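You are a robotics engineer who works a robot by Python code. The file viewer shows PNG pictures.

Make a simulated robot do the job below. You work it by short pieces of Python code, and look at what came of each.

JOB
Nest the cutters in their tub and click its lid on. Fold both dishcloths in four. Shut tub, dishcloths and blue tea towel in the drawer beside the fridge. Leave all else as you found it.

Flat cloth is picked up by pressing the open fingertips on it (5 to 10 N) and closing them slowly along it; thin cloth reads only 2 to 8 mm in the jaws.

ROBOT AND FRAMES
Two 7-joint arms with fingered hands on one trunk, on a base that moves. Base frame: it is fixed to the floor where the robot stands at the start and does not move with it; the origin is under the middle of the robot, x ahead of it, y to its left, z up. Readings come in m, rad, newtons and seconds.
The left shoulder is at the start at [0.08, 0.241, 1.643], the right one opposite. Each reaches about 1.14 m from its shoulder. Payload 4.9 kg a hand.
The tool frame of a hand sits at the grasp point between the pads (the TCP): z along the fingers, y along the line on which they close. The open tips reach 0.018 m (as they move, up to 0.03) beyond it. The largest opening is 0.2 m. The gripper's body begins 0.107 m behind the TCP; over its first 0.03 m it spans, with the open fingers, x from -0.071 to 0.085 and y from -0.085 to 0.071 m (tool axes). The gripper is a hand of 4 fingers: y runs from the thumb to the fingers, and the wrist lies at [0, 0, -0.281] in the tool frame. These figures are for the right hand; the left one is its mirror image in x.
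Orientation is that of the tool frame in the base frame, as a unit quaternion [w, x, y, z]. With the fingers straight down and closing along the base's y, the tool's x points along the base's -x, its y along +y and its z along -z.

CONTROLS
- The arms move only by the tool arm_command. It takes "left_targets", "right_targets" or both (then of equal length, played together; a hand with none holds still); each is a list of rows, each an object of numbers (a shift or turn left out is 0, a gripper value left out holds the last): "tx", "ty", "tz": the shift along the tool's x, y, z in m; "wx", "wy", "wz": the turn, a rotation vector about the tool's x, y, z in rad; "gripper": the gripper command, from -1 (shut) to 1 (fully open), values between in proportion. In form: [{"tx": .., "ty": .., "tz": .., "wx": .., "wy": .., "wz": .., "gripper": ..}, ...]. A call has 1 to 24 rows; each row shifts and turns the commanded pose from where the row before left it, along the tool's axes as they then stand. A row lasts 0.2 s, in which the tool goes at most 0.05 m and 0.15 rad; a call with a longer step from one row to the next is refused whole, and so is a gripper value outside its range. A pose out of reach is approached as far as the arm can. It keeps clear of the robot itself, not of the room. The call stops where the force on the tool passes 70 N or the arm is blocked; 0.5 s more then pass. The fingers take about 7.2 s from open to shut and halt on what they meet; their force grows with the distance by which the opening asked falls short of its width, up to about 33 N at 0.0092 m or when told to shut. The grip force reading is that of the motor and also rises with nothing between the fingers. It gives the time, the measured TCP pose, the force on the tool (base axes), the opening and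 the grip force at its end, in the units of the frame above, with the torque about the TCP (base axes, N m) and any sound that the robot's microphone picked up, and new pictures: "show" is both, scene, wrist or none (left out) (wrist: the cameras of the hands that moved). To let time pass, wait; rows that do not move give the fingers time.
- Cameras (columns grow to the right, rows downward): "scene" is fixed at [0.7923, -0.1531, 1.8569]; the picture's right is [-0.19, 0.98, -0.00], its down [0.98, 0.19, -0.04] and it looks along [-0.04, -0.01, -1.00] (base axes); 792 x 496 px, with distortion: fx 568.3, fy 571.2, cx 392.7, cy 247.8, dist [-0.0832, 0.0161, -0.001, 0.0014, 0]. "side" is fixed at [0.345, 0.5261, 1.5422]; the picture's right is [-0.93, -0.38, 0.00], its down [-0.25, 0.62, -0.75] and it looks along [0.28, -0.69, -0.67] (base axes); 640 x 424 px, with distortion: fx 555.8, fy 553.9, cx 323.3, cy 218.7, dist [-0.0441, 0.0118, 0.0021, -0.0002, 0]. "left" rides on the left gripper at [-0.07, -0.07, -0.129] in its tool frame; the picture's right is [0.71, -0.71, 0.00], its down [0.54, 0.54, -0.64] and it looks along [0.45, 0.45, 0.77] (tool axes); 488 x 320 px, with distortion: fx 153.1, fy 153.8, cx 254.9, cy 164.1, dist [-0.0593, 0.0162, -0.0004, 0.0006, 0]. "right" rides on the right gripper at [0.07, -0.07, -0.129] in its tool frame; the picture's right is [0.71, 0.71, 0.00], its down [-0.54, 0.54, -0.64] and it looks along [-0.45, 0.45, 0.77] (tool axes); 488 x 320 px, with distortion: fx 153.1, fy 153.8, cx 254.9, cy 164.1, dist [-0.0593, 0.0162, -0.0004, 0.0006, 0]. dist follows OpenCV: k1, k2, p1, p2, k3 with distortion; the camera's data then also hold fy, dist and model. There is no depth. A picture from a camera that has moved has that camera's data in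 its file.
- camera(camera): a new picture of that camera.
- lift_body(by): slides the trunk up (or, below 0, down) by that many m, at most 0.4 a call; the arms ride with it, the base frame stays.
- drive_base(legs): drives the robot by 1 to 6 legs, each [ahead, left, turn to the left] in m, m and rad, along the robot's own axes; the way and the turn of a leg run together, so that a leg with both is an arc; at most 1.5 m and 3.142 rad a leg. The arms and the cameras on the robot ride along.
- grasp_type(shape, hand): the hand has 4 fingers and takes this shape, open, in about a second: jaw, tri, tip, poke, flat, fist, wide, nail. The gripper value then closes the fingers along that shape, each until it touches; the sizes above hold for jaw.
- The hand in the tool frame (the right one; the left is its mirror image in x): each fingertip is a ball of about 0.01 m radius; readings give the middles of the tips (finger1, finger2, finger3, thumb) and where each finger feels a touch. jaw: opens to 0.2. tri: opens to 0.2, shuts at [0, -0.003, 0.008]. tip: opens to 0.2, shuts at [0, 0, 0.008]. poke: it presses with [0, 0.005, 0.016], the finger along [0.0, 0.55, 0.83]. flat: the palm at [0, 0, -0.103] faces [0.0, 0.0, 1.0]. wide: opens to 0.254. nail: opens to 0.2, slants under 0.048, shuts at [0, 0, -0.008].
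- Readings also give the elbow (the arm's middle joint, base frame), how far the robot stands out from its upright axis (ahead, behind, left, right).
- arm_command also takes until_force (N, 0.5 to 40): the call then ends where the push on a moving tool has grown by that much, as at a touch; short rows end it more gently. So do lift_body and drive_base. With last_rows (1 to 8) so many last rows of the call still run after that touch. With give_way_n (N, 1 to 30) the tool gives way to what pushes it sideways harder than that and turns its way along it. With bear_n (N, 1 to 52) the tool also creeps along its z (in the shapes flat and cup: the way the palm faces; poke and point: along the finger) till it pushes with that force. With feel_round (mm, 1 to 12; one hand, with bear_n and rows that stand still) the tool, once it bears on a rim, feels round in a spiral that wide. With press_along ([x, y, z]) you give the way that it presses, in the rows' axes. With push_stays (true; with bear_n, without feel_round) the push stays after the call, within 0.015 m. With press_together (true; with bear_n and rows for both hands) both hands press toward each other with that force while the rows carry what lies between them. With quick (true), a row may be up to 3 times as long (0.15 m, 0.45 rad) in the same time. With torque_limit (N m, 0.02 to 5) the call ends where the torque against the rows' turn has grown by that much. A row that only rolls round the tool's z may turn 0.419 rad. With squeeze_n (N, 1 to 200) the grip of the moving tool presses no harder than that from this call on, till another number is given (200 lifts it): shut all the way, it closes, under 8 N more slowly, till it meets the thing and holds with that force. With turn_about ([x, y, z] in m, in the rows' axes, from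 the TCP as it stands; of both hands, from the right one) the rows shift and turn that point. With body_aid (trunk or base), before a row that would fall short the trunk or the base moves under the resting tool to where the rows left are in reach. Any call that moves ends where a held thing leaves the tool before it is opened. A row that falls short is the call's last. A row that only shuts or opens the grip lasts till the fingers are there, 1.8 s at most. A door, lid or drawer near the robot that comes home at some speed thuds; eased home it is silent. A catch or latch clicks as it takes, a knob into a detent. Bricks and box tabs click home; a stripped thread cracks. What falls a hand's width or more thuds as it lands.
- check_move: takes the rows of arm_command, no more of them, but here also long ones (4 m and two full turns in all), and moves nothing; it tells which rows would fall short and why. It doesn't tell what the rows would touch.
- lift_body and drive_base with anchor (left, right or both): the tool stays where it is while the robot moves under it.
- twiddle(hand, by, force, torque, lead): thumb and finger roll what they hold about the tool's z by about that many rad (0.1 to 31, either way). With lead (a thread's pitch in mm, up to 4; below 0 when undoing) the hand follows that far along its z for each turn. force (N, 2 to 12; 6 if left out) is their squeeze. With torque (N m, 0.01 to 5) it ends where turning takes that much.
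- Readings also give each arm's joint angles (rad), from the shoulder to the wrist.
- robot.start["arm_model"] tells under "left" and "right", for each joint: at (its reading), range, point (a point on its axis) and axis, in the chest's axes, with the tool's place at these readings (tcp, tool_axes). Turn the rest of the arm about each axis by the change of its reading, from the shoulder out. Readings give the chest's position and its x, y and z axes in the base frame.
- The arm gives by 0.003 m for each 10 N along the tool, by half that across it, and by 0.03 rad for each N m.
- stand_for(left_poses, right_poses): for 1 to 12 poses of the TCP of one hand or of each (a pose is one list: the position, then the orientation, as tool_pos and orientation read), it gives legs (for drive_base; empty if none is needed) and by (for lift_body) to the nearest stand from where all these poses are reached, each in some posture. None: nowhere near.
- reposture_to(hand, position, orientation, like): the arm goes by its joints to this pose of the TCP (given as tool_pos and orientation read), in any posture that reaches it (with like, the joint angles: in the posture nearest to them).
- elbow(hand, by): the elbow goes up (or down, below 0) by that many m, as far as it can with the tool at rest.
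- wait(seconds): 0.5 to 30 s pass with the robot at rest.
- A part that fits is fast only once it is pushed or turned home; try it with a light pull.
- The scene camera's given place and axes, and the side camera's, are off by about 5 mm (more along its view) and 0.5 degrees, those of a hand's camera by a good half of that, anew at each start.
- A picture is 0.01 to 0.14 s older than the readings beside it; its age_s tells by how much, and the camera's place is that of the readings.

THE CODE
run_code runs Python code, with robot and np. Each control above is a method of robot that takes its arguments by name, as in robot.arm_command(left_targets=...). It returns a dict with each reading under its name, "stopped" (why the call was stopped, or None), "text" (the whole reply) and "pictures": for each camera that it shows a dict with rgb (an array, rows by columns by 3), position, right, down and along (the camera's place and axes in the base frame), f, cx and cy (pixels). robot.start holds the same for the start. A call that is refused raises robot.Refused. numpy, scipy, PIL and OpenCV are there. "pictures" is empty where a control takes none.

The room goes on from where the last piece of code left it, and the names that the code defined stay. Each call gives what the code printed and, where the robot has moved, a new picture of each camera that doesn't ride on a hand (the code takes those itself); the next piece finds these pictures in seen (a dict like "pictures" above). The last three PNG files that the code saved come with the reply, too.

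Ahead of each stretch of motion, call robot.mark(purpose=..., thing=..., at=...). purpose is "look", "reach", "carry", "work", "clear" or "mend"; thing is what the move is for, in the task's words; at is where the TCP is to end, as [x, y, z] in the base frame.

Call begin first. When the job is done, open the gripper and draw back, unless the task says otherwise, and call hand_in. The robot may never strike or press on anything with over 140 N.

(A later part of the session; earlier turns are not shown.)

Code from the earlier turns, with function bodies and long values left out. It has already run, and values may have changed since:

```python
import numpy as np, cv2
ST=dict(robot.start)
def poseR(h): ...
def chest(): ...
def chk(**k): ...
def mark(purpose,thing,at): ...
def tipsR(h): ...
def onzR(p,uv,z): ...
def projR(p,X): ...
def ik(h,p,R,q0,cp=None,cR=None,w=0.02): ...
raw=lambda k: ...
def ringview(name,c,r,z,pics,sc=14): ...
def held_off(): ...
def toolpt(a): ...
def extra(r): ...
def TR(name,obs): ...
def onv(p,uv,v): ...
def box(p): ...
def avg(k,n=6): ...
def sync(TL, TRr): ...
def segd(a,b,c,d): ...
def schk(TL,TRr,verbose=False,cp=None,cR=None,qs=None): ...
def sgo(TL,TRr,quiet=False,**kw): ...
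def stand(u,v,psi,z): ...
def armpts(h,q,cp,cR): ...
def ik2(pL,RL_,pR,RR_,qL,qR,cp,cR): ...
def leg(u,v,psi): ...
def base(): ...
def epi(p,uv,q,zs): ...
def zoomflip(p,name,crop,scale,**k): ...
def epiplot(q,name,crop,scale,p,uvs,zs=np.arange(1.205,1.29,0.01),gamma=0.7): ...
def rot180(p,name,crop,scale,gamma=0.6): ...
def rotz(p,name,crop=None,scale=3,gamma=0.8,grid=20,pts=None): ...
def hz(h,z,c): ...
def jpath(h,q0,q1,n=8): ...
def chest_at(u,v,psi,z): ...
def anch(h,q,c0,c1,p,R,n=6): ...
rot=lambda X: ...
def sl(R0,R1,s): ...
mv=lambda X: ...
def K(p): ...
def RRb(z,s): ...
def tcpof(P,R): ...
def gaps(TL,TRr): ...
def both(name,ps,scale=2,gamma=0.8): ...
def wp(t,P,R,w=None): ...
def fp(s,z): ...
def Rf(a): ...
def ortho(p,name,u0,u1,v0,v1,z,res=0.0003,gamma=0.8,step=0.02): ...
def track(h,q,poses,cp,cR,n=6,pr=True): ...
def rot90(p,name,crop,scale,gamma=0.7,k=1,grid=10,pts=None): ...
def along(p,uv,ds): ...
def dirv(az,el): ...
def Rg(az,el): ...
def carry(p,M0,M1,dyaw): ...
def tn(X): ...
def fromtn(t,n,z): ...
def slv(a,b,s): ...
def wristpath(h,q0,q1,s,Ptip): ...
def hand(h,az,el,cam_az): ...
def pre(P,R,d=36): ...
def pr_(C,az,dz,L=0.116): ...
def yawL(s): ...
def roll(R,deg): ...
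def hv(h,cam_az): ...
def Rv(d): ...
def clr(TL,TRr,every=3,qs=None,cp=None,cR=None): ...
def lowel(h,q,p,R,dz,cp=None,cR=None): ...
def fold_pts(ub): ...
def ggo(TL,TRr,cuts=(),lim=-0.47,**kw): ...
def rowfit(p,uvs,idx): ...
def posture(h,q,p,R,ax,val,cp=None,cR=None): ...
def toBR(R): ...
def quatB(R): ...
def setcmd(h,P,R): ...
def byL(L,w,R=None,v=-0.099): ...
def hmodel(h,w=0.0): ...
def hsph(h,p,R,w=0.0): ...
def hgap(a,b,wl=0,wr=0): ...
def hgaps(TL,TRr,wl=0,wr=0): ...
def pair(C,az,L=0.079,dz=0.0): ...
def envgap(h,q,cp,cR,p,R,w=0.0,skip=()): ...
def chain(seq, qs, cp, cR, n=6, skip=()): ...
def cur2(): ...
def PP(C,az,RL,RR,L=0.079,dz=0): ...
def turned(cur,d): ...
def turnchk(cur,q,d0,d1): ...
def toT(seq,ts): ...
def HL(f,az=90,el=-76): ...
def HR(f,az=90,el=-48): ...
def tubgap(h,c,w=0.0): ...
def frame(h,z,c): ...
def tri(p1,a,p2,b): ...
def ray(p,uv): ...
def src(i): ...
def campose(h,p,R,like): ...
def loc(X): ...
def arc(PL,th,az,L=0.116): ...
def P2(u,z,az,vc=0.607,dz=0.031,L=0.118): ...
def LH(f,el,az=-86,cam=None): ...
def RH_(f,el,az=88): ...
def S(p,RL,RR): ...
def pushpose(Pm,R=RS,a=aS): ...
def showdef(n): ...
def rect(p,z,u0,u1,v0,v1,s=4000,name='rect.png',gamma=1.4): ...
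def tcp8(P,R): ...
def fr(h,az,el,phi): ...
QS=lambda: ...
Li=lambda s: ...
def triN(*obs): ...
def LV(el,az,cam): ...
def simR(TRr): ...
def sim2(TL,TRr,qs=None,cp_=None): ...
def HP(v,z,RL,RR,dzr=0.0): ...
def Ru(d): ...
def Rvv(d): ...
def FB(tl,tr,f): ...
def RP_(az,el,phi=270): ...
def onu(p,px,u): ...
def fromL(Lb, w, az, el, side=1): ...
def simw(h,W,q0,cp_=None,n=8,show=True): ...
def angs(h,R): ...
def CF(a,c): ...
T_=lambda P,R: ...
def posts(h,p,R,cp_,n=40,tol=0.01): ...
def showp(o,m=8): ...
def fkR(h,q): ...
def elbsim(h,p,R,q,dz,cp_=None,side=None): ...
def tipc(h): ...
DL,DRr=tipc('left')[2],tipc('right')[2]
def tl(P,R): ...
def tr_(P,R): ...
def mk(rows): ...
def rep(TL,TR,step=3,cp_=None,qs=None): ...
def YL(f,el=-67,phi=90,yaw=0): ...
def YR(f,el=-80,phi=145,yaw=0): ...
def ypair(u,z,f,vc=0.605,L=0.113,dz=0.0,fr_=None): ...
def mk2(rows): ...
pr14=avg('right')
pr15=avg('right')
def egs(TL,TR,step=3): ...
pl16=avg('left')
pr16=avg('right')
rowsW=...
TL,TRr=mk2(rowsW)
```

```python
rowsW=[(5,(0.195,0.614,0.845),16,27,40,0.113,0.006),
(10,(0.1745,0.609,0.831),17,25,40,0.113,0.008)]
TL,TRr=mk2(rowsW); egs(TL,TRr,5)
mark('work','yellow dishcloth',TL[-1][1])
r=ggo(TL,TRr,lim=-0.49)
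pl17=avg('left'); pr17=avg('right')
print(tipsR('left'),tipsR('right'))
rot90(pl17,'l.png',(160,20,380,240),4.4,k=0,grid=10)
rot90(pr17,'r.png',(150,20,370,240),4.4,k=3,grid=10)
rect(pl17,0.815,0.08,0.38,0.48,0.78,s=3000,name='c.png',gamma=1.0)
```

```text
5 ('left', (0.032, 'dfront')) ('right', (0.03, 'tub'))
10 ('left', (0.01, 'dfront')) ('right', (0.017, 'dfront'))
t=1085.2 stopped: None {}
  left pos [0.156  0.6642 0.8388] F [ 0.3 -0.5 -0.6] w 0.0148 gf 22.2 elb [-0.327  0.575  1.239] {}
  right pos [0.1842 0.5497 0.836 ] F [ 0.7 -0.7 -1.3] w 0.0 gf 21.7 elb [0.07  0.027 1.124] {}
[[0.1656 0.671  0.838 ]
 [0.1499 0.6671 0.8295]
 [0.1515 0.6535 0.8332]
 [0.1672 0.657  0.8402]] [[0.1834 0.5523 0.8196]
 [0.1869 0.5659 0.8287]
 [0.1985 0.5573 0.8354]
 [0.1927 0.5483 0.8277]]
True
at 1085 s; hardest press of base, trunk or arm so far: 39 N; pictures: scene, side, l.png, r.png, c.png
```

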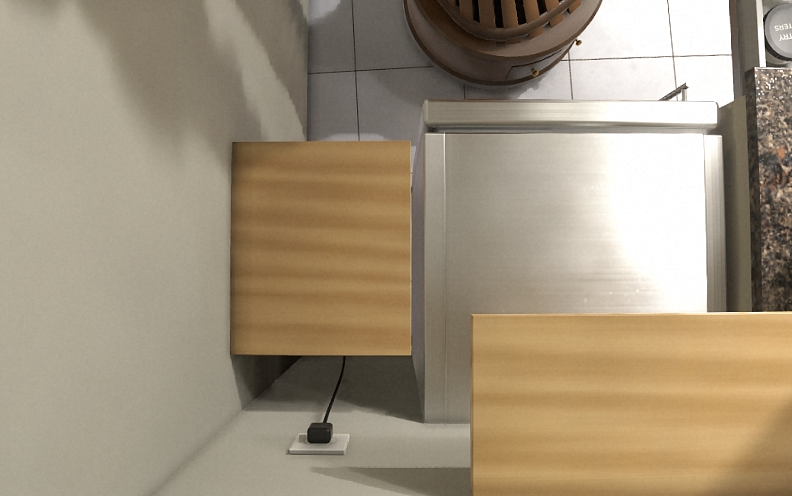

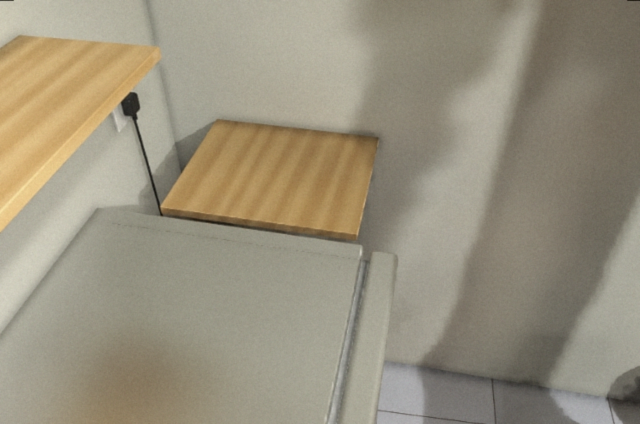

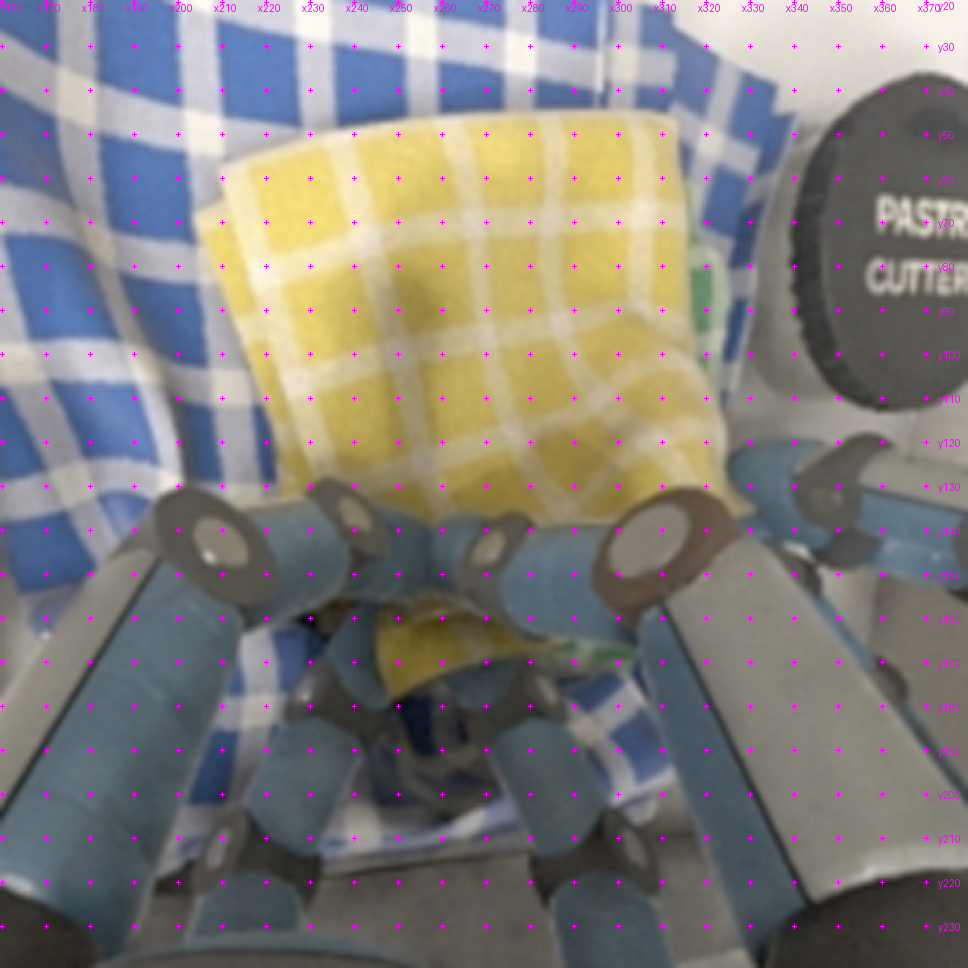

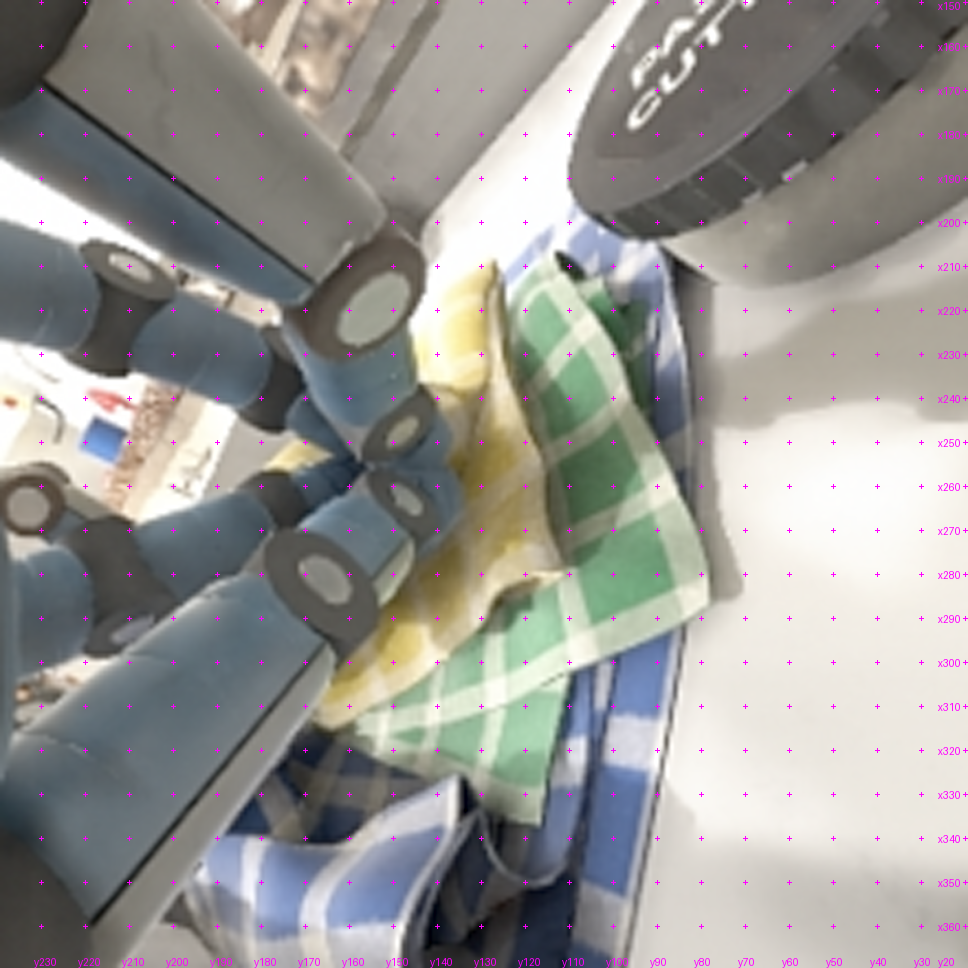

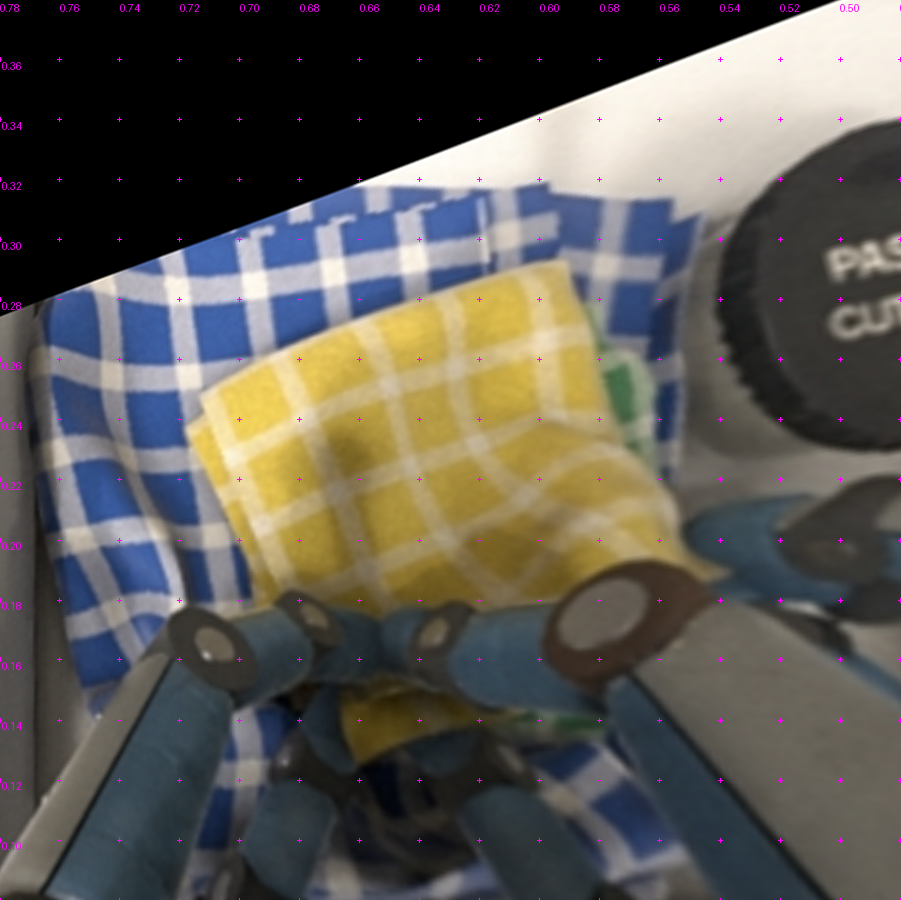

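```python
pR,RR0=poseR('right'); print(RR0[:,2])
RRa=YR(34,-77,145,17); RRb=YR(30,-77,145,12)
P0=pR+0.009*RR0[:,2]
TRr=[(3,pR,RR0,0.02),(8,tcp8(P0+np.array([-0.024,-0.011,0.019]),RRa),RRa,0.026),(14,tcp8(P0+np.array([-0.04,-0.035,0.085]),RRb),RRb,0.026)]
o=sync(None,TRr); q=np.array(ST['right_joint angles'])
for i,(p,R) in enumerate(o['right'][1]):
    q,e,el=ik('right',p,R,q,*chest())
    if i%2==1: print(i+1,envgap('right',q,*chest(),p,R)[0],round(hgap(poseR('left'),(p,R),0,0.026),3))
schk(None,TRr)
mark('clear','yellow dishcloth',TRr[-1][1])
r=ggo(None,TRr,lim=-0.49)
pl18=avg('left'); pr18=avg('right')
rot90(pl18,'l.png',(190,30,370,210),5.4,k=0,grid=10)
rot90(pr18,'r.png',(170,20,350,200),5.4,k=3,grid=10)
rect(pr18,0.805,0.08,0.36,0.48,0.76,s=3200,name='c.png',gamma=1.0)
```

```text
[ 0.529   0.3997 -0.7486]
2 (0.018, 'dfront') 0.028
4 (0.018, 'dfront') 0.028
6 (0.021, 'dfront') 0.03
8 (0.025, 'dfront') 0.037
10 (0.036, 'dfront') 0.05
12 (0.047, 'dfront') 0.064
14 (0.056, 'dfront') 0.069
right 14 max step 0.016 0.026
['every row is in reach']
t=1089.3 stopped: None {}
  right pos [0.1453 0.5156 0.922 ] F [-0.3 -1.7 -0.1] w 0.0256 gf 0.1 elb [0.067 0.01  1.118] {}
True
at 1089 s; hardest press of base, trunk or arm so far: 39 N; pictures: scene, side, l.png, r.png, c.png
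```

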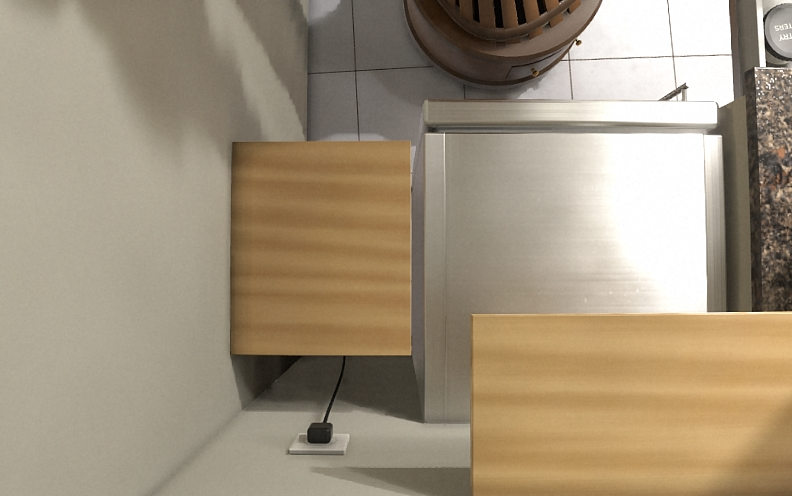

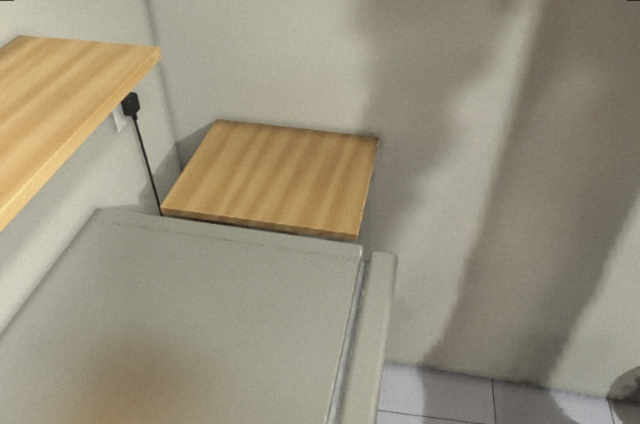

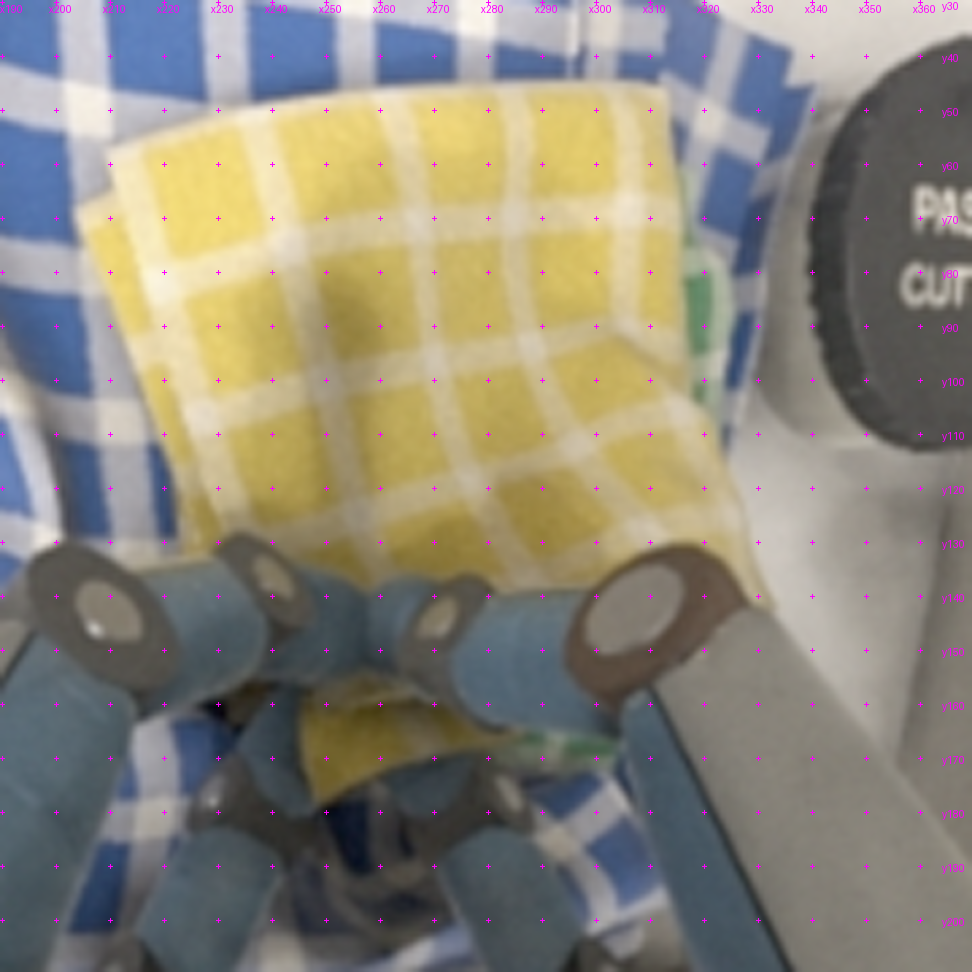

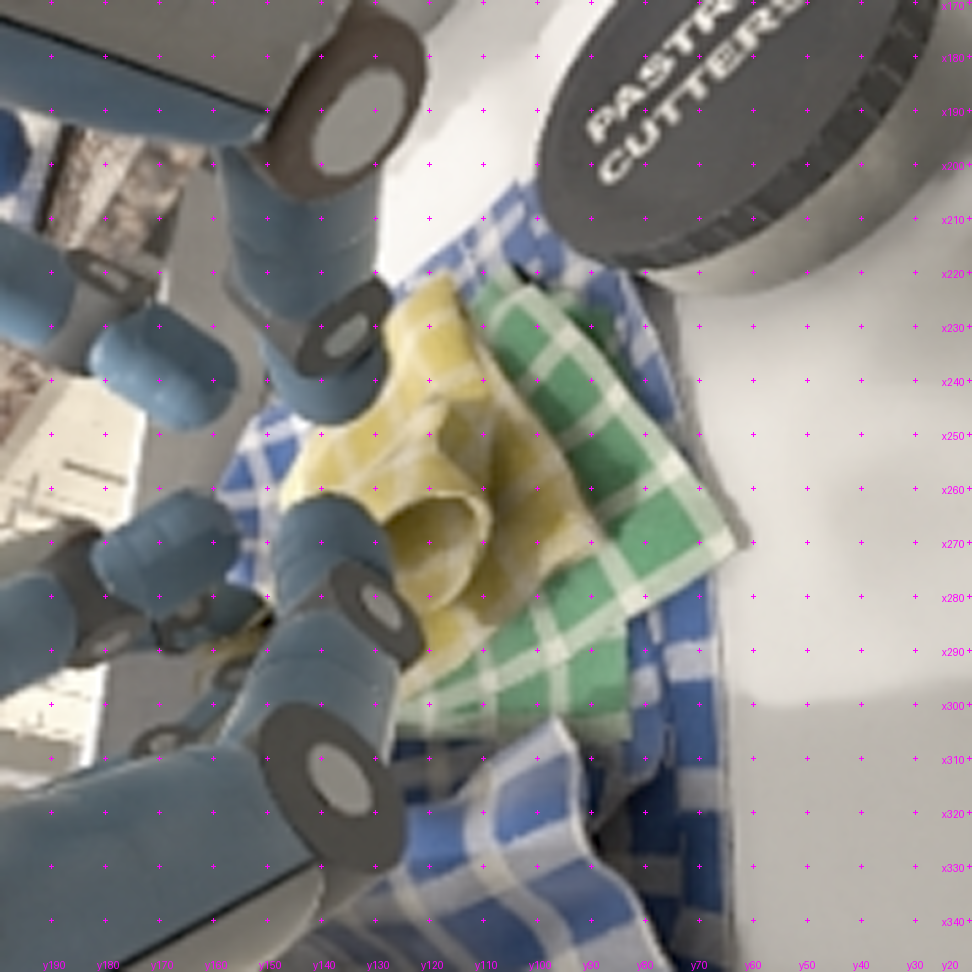

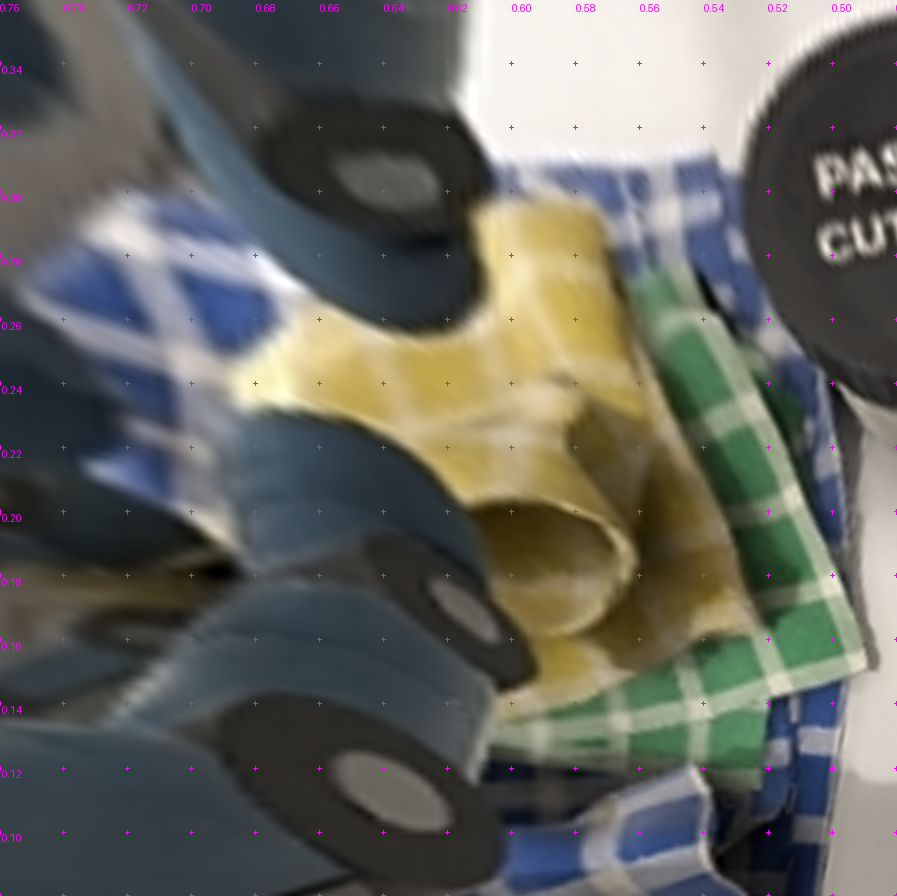

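```python
pL,RL0=poseR('left'); P0=pL+0.007*RL0[:,2]; print(P0,RL0[:,2])
Ra=YL(22,-66,90,17); Rb=YL(6,-68,90,15); Rc=YL(8,-72,90,10)
TL=[(3,tcp8(P0+np.array([-0.002,0,0.001]),Ra),Ra,0.024),(9,tcp8(P0+np.array([-0.030,0.003,0.010]),Rb),Rb,0.028),(12,tcp8(P0+np.array([-0.039,0.008,0.035]),Rb),Rb,0.028),(17,tcp8(P0+np.array([-0.04,0.02,0.10]),Rc),Rc,0.06)]
o=sync(TL,None); q=np.array(ST['left_joint angles'])
for i,(p,R) in enumerate(o['left'][1]):
    q,e,el=ik('left',p,R,q,*chest())
    if i%2==1: print(i+1,envgap('left',q,*chest(),p,R)[0],round(hgap((p,R),poseR('right'),0.028 if i<12 else 0.06,0.026),3),q.round(1))
schk(TL,None)
```

```text
[0.1596 0.6624 0.833 ] [ 0.4922 -0.2744 -0.8261]
2 (0.013, 'dfront') 0.069 [ 1.4  0.9 -1.9  1.4 -1.7  0.9 -1.2]
4 (0.02, 'dfront') 0.07 [ 1.4  0.9 -1.9  1.4 -1.7  1.  -1.1]
6 (0.023, 'dfront') 0.071 [ 1.3  0.9 -1.9  1.4 -1.7  1.  -1. ]
8 (0.02, 'dfront') 0.071 [ 1.2  1.  -1.9  1.4 -1.7  1.1 -1. ]
10 (0.016, 'dfront') 0.071 [ 1.2  1.  -1.9  1.4 -1.7  1.1 -1. ]
12 (0.019, 'dfront') 0.068 [ 1.3  1.  -1.9  1.4 -1.7  1.2 -1. ]
14 (0.043, 'dfront') 0.06 [ 1.3  1.  -1.9  1.5 -1.7  1.2 -0.9]
16 (0.067, 'dfront') 0.064 [ 1.3  1.1 -1.9  1.6 -1.7  1.2 -0.9]
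left 17 max step 0.017 0.065
['every row is in reach']
at 1089 s; hardest press of base, trunk or arm so far: 39 N; pictures: scene, side
```

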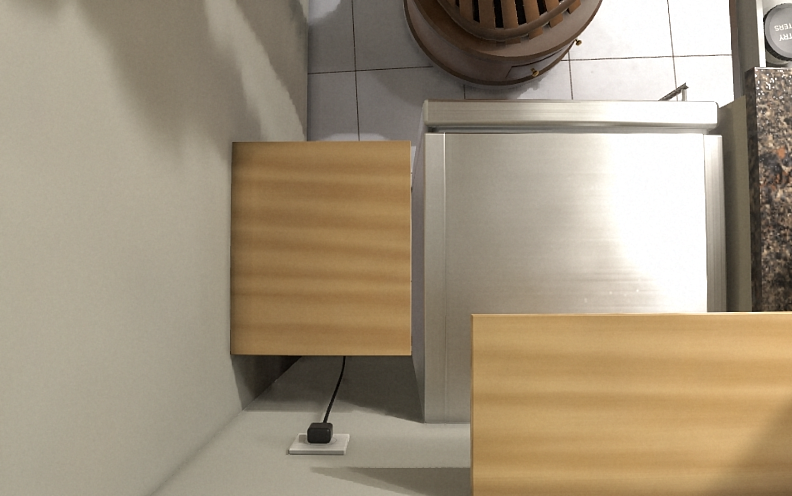

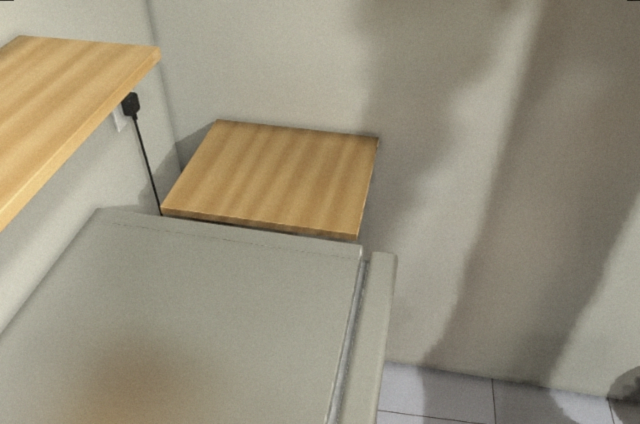

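```python
mark('clear','yellow dishcloth',TL[-1][1])
r=ggo(TL,None,lim=-0.49)
pl19=avg('left'); pr19=avg('right')
rot90(pl19,'l.png',(180,30,360,210),5.4,k=0,grid=10)
rot90(pr19,'r.png',(190,50,330,190),7,k=3,grid=10)
rect(pl19,0.81,0.08,0.36,0.48,0.76,s=3200,name='c.png',gamma=1.0)
```

```text
t=1092.9 stopped: None {}
  left pos [0.118  0.6847 0.9416] F [-0.6  0.1 -2.3] w 0.0606 gf 0.1 elb [-0.315  0.651  1.335] {}
True
at 1093 s; hardest press of base, trunk or arm so far: 39 N; pictures: scene, side, l.png, r.png, c.png
```

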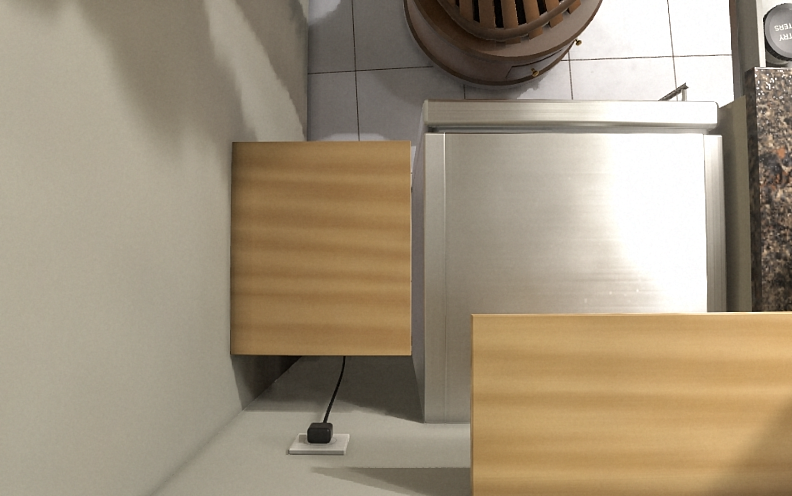

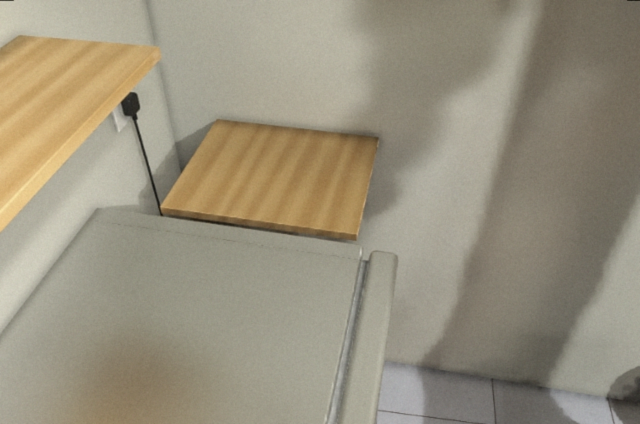

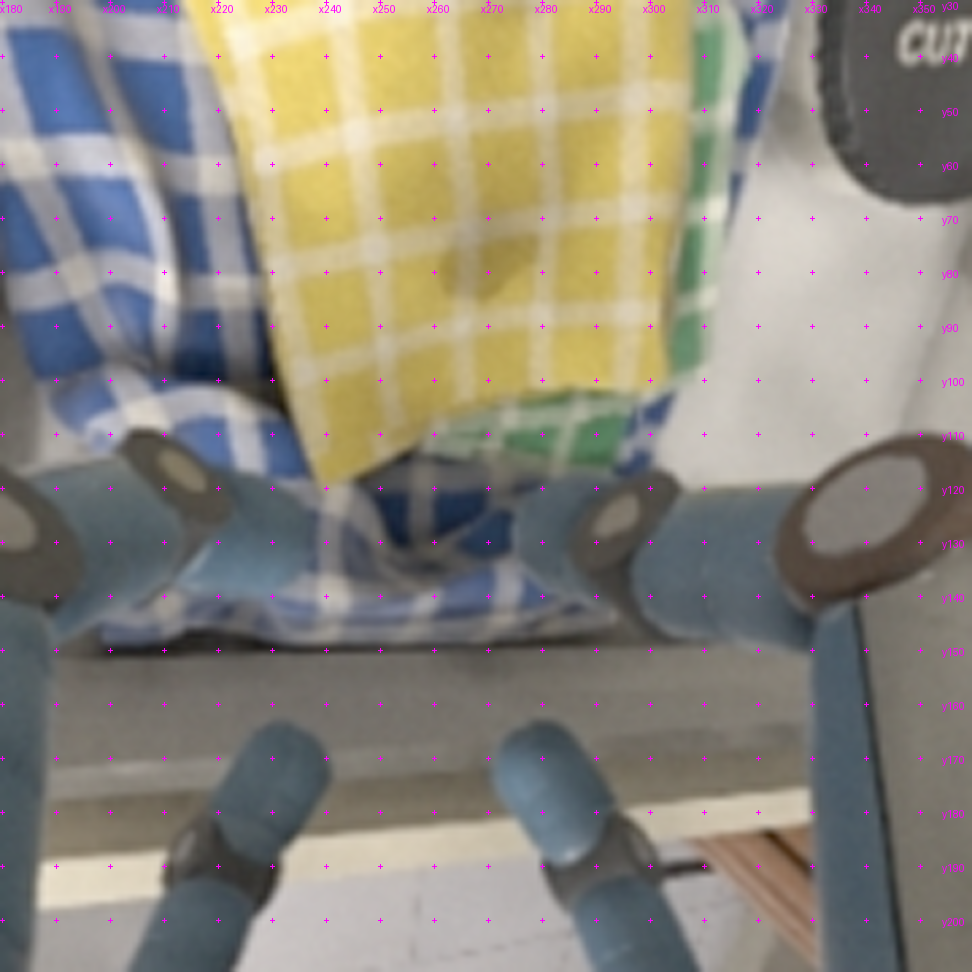

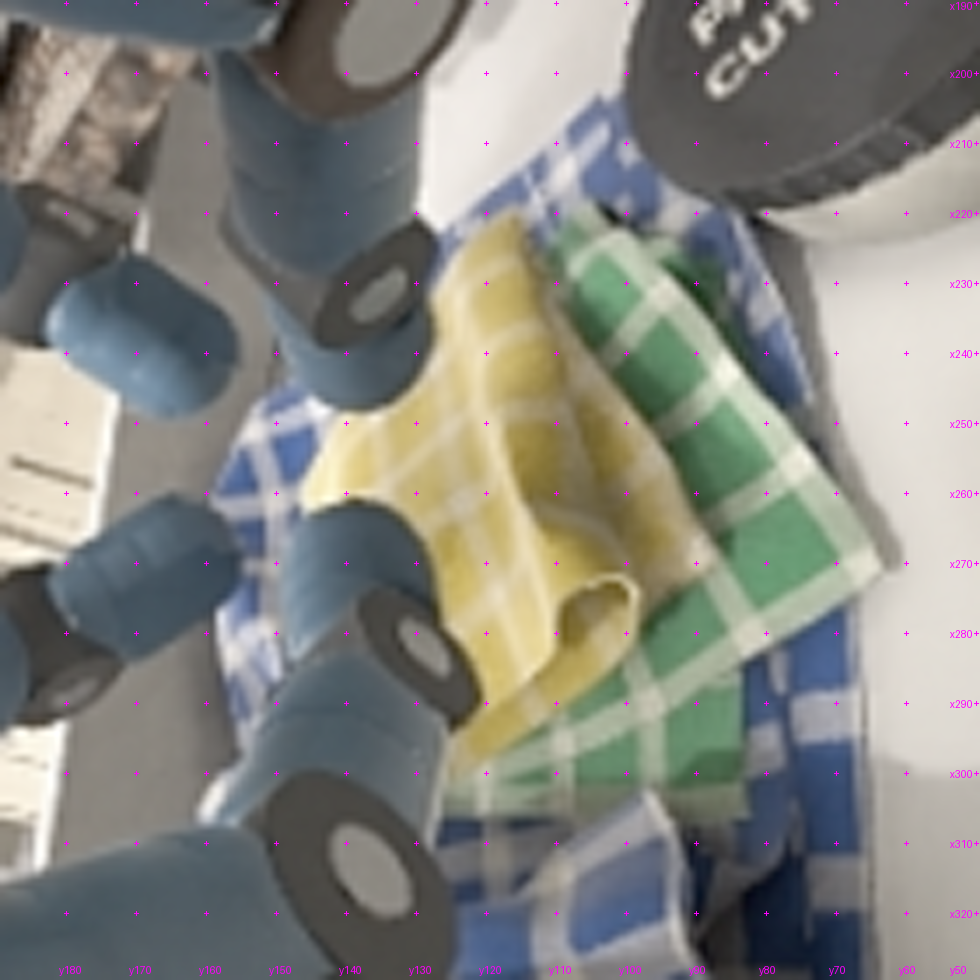

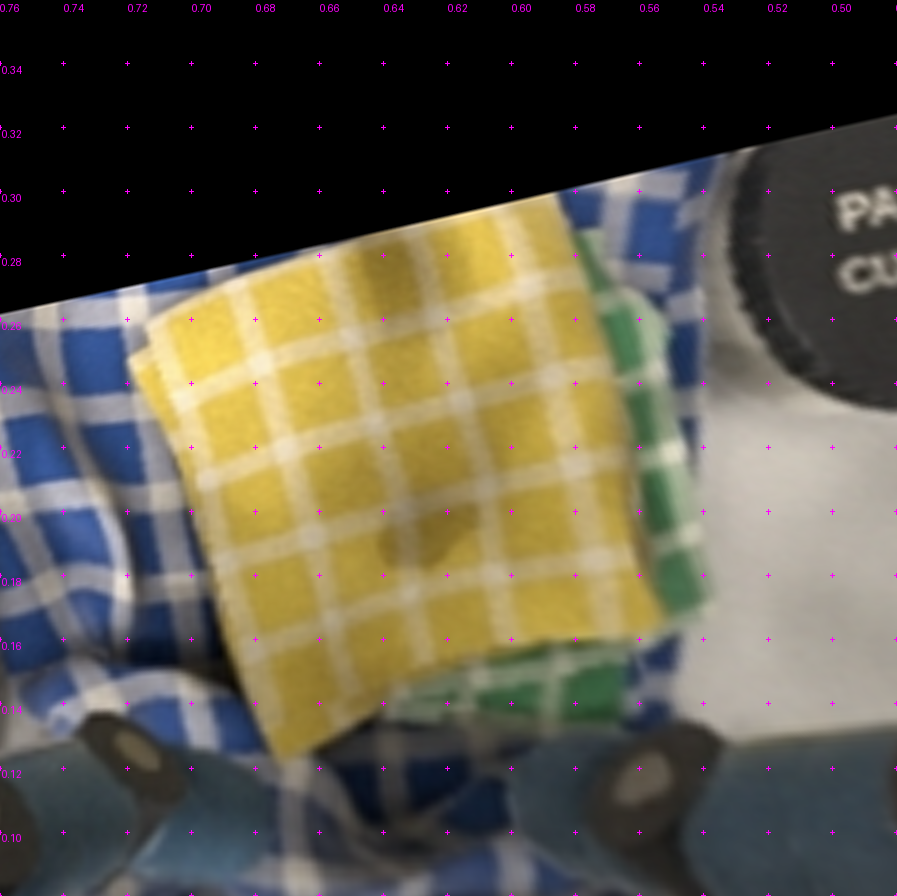

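```python
rot90(pl19,'l.png',(205,0,325,125),8,k=0,grid=10)
rot90(pr19,'r.png',(215,80,305,155),11,k=3,grid=5)
cl=[(299,22),(297,47),(296,68),(295,87),(302,101),(281,25),(281,49),(281,70),(280,88),(263,52),(265,72),(247,55),(229,58),(239,119)]
for px in cl:
    print(px,[(z,projR(pr19,np.array([onzR(pl19,px,z)]))[0].round(0).tolist()) for z in (0.80,0.815,0.83)])
```

```text
(299, 22) [(0.8, [231.0, 119.0]), (0.815, [232.0, 127.0]), (0.83, [233.0, 135.0])]
(297, 47) [(0.8, [242.0, 117.0]), (0.815, [243.0, 125.0]), (0.83, [243.0, 134.0])]
(296, 68) [(0.8, [254.0, 114.0]), (0.815, [254.0, 123.0]), (0.83, [254.0, 133.0])]
(295, 87) [(0.8, [268.0, 110.0]), (0.815, [267.0, 121.0]), (0.83, [266.0, 131.0])]
(302, 101) [(0.8, [276.0, 99.0]), (0.815, [275.0, 111.0]), (0.83, [274.0, 123.0])]
(281, 25) [(0.8, [241.0, 128.0]), (0.815, [242.0, 135.0]), (0.83, [242.0, 143.0])]
(281, 49) [(0.8, [251.0, 126.0]), (0.815, [251.0, 134.0]), (0.83, [251.0, 142.0])]
(281, 70) [(0.8, [263.0, 124.0]), (0.815, [262.0, 132.0]), (0.83, [262.0, 140.0])]
(280, 88) [(0.8, [275.0, 122.0]), (0.815, [274.0, 131.0]), (0.83, [273.0, 140.0])]
(263, 52) [(0.8, [260.0, 135.0]), (0.815, [260.0, 142.0]), (0.83, [259.0, 149.0])]
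(265, 72) [(0.8, [270.0, 133.0]), (0.815, [269.0, 140.0]), (0.83, [268.0, 148.0])]
(247, 55) [(0.8, [267.0, 141.0]), (0.815, [266.0, 148.0]), (0.83, [266.0, 154.0])]
(229, 58) [(0.8, [273.0, 148.0]), (0.815, [272.0, 154.0]), (0.83, [272.0, 160.0])]
(239, 119) [(0.8, [311.0, 145.0]), (0.815, [308.0, 152.0]), (0.83, [305.0, 159.0])]
at 1093 s; hardest press of base, trunk or arm so far: 39 N; pictures: l.png, r.png
```

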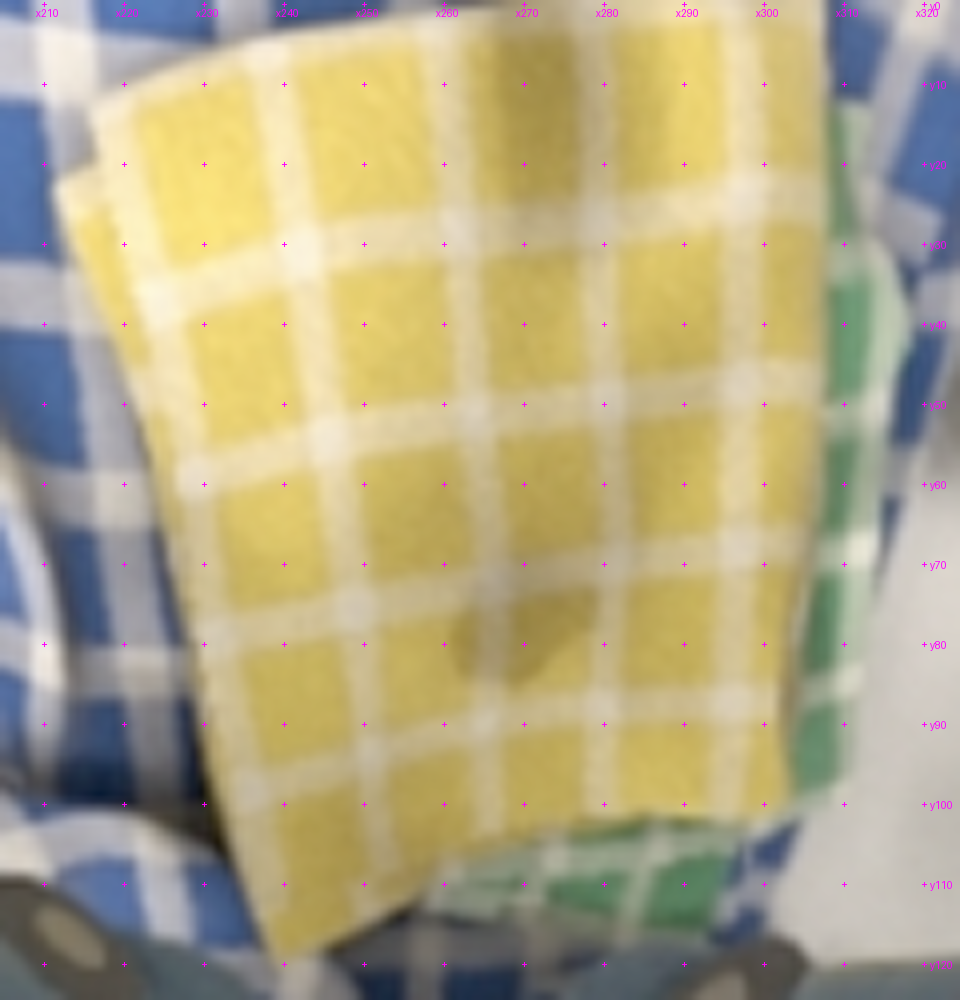

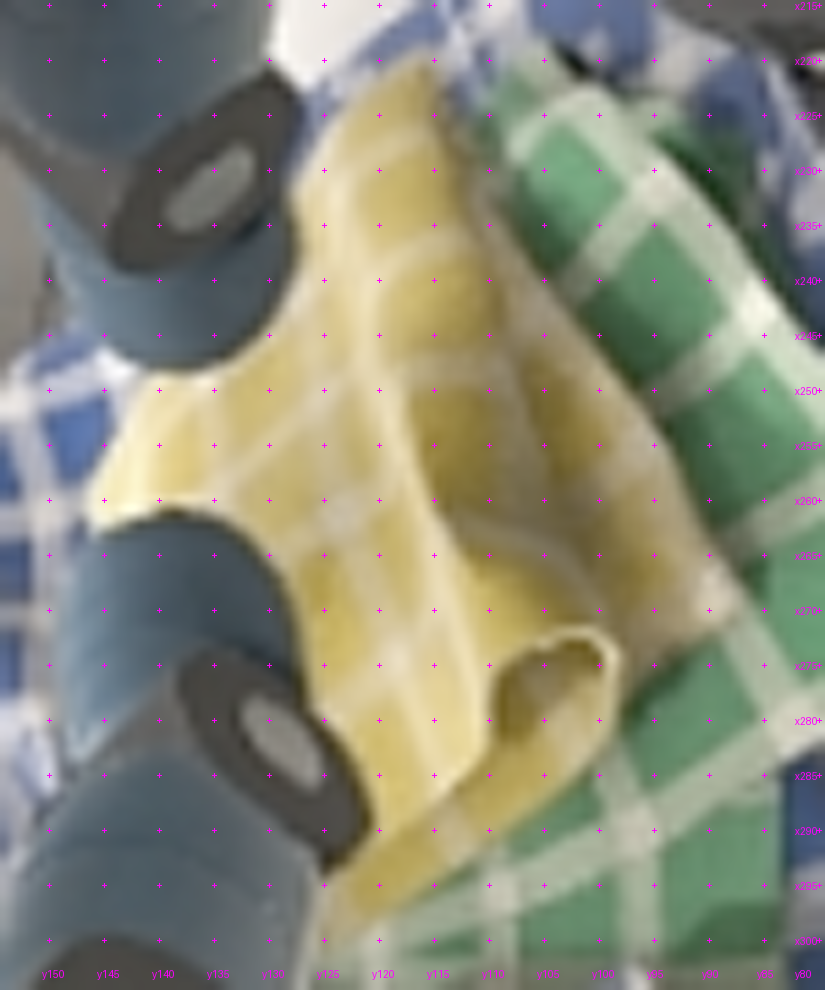

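```python
print(angs('left',poseR('left')[1]),angs('right',poseR('right')[1]),ST['left_joint angles'],ST['right_joint angles'],chest()[0])
HBo=np.array([-0.024,0.585,0.806])
for az,el in ((0,-30),(12,-32),(22,-35)):
    RPu=fr('left',az,el,0); print('az',az)
    W=[poseR('left'),(np.array([0.0,0.66,0.96]),sl(poseR('left')[1],RPu,0.45)),(tcp8(HBo+np.array([-0.06,0,0.05]),RPu),RPu),(tcp8(HBo+np.array([-0.012,0,0.005]),RPu),RPu),(tcp8(HBo+np.array([0.2,0,0.005]),RPu),RPu),(tcp8(HBo+np.array([0.41,0,0.005]),RPu),RPu)]
    o_=simw('left',W,ST['left_joint angles'],n=10)
    print(envgap('left',o_[-1][0],*chest(),*W[-1],skip=('dside','dside2','dfront','tub')))
RRr=fr('right',40,-50,235)
simw('right',[poseR('right'),(np.array([0.17,0.36,1.0]),sl(poseR('right')[1],RRr,0.5)),(np.array([0.24,0.16,1.02]),RRr)],ST['right_joint angles'])
```

```text
(np.float64(-56.6), np.float64(-70.6), np.float64(65.3)) (np.float64(36.6), np.float64(-57.4), np.float64(214.1)) [1.311, 1.107, -1.881, 1.607, -1.733, 1.192, -0.92] [-0.895, 0.213, -0.162, 1.562, -0.454, -1.468, -0.363] [-0.1415  0.0051  1.5464]
az 0
   [0.   0.66 0.96] [ 1.87  1.13 -2.11  1.94 -1.79  0.82 -1.24] e0.000 dq0.09 [-0.51  0.54  1.33]
   [-0.09  0.58  0.86] [ 1.87  1.2  -2.57  1.65 -0.25  0.42 -3.  ] e0.588 dq0.56 [-0.53  0.54  1.35]
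   [-0.04  0.58  0.82] [ 1.87  1.07 -2.55  1.57 -0.32  0.35 -3.  ] e0.569 dq0.02 [-0.5   0.52  1.3 ]
   [0.17 0.58 0.82] [ 1.67  0.81 -2.38  1.52 -0.4   0.12 -2.95] e0.352 dq0.05 [-0.39  0.52  1.21]
   [0.38 0.58 0.82] [ 1.04  0.7  -1.98  1.21 -0.33  0.02 -2.86] e0.000 dq0.07 [-0.2   0.55  1.19]
((-0.011, 'counter'), array([-0.2045,  0.55  ,  1.1915]))
az 12
   [0.   0.66 0.96] [ 1.87  1.15 -2.15  1.99 -1.92  0.78 -1.04] e0.000 dq0.11 [-0.51  0.54  1.34]
   [-0.09  0.58  0.86] [ 1.87  1.21 -2.57  1.73 -0.13  0.2  -3.  ] e0.846 dq1.25 [-0.53  0.54  1.35]
   [-0.04  0.58  0.82] [ 1.87  1.07 -2.57  1.65 -0.2   0.14 -3.  ] e0.825 dq0.01 [-0.5   0.52  1.3 ]
   [0.17 0.58 0.82] [ 1.54  0.89 -2.5   1.61 -1.1  -0.31 -2.02] e0.565 dq1.83 [-0.38  0.56  1.24]
   [0.38 0.58 0.82] [ 0.92  0.82 -2.17  1.31 -0.74 -0.38 -2.1 ] e0.000 dq0.06 [-0.17  0.58  1.22]
((-0.011, 'counter'), array([-0.1748,  0.5836,  1.2232]))
az 22
   [0.   0.66 0.96] [ 1.87  1.15 -2.16  2.03 -2.05  0.8  -0.87] e0.000 dq0.10 [-0.51  0.54  1.34]
   [-0.09  0.58  0.86] [ 1.87  1.22 -2.57  1.84 -2.86  0.04 -0.14] e0.987 dq0.25 [-0.53  0.54  1.36]
   [-0.04  0.58  0.82] [ 1.87  1.06 -2.57  1.73 -0.64 -0.09 -2.45] e0.968 dq2.30 [-0.5   0.52  1.29]
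   [0.17 0.58 0.82] [ 1.71  0.76 -2.48  1.68 -0.62 -0.4  -2.58] e0.664 dq0.06 [-0.4  0.5  1.2]
   [0.38 0.58 0.82] [ 1.04  0.61 -1.97  1.36 -0.4  -0.49 -2.66] e0.000 dq0.08 [-0.2   0.52  1.17]
((-0.011, 'counter'), array([-0.2012,  0.5182,  1.169 ]))
   [0.17 0.36 1.  ] [-0.86 -0.13 -0.14  2.11 -0.52 -1.58 -0.73] e0.000 dq0.08 [ 0.05 -0.14  1.1 ]
   [0.24 0.16 1.02] [-0.87 -0.66  0.08  2.49 -0.41 -1.3  -1.  ] e0.000 dq0.07 [ 0.04 -0.36  1.17]
at 1093 s; hardest press of base, trunk or arm so far: 39 N; pictures: none, as the robot has not moved
```

```python
def lead(R,rad=0.0105,zt=0.0125):
    # leading ball (largest u) of the shut hand relative to TCP
    B_=np.array([[rad,0,zt],[0,rad,zt],[-rad,0,zt],[0,-rad,zt]])@R.T
    return B_[np.argmax(B_[:,0])]
def pushp(ub,R,v=0.59,dz=-0.002):
    return np.array([ub-0.017,v,0.806+dz])-lead(R)
def boxgap(h,p,R,lo,hi,w=0):
    P,r_=hsph(h,p,R,w); d=np.linalg.norm(np.maximum(0,np.maximum(np.array(lo)-P,P-np.array(hi))),axis=1)-r_; return round(float(d.min()),3)
for (az0,el0,ph0),(az1,el1,ph1) in [((-40,-55,20),(-18,-26,5)),((-50,-55,30),(-25,-26,10)),((-45,-62,30),(-20,-26,10))]:
    Ra=fr('left',az0,el0,ph0); Rb=fr('left',az1,el1,ph1); print(az0,el0)
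    W=[poseR('left'),(np.array([-0.01,0.665,0.955]),sl(poseR('left')[1],Ra,0.6)),(pushp(-0.024,Ra)+np.array([-0.025,0.01,0.05]),Ra),(pushp(-0.024,Ra),Ra),(pushp(0.2,sl(Ra,Rb,0.6)),sl(Ra,Rb,0.6)),(pushp(0.398,Rb),Rb)]
    o_=simw('left',W,ST['left_joint angles'],n=10)
    print('overhang',boxgap('left',*W[-1],(0.391,0.33,0.865),(1,1.6,0.905)),'panel',[boxgap('left',*W[i],(ub+0.034,0.34,0.72),(ub+0.069,0.83,0.875)) for i,ub in ((1,-0.024),(2,-0.024),(3,-0.024),(4,0.2),(5,0.398))])
```

```text
-40 -55
   [-0.01  0.66  0.96] [ 1.71  1.12 -2.    1.8  -1.65  1.12 -1.46] e0.000 dq0.06 [-0.46  0.58  1.33]
   [-0.08  0.6   0.86] [ 1.87  1.11 -2.27  1.72 -1.51  0.89 -1.97] e0.000 dq0.06 [-0.51  0.53  1.32]
   [-0.06  0.59  0.81] [ 1.81  1.02 -2.29  1.61 -1.53  0.84 -1.99] e0.000 dq0.01 [-0.47  0.54  1.29]
   [0.17 0.59 0.81] [ 1.6   0.69 -2.03  1.36 -1.4   0.74 -2.17] e0.000 dq0.04 [-0.35  0.51  1.19]
   [0.37 0.59 0.8 ] [ 0.95  0.51 -1.44  0.91 -1.1   0.67 -2.53] e0.000 dq0.10 [-0.18  0.5   1.16]
overhang 0.024 panel [0.058, 0.058, 0.027, 0.041, 0.042]
-50 -55
   [-0.01  0.66  0.96] [ 1.67  1.12 -1.98  1.75 -1.6   1.17 -1.47] e0.000 dq0.06 [-0.45  0.59  1.33]
   [-0.08  0.6   0.86] [ 1.87  1.02 -2.16  1.67 -1.57  1.1  -1.93] e0.000 dq0.05 [-0.49  0.52  1.29]
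   [-0.05  0.59  0.81] [ 1.81  0.94 -2.18  1.56 -1.6   1.05 -1.96] e0.000 dq0.01 [-0.46  0.53  1.26]
   [0.17 0.59 0.81] [ 1.53  0.64 -1.89  1.29 -1.45  0.93 -2.15] e0.000 dq0.04 [-0.33  0.51  1.18]
   [0.36 0.59 0.8 ] [ 0.81  0.56 -1.33  0.77 -1.07  0.83 -2.53] e0.000 dq0.10 [-0.14  0.51  1.17]
overhang 0.021 panel [0.058, 0.053, 0.022, 0.041, 0.042]
-45 -62
   [-0.01  0.66  0.96] [ 1.66  1.15 -2.    1.81 -1.69  1.14 -1.33] e0.000 dq0.05 [-0.45  0.6   1.34]
   [-0.08  0.6   0.86] [ 1.87  1.07 -2.22  1.79 -1.73  1.   -1.68] e0.000 dq0.04 [-0.5   0.53  1.31]
   [-0.05  0.59  0.81] [ 1.81  0.99 -2.25  1.68 -1.77  0.94 -1.69] e0.000 dq0.01 [-0.47  0.53  1.28]
   [0.17 0.59 0.81] [ 1.61  0.66 -1.98  1.39 -1.55  0.82 -1.99] e0.000 dq0.04 [-0.35  0.5   1.18]
   [0.37 0.59 0.8 ] [ 0.91  0.5  -1.37  0.88 -1.14  0.73 -2.45] e0.000 dq0.10 [-0.17  0.49  1.16]
overhang 0.024 panel [0.059, 0.053, 0.021, 0.041, 0.042]
at 1093 s; hardest press of base, trunk or arm so far: 39 N; pictures: none, as the robot has not moved
```

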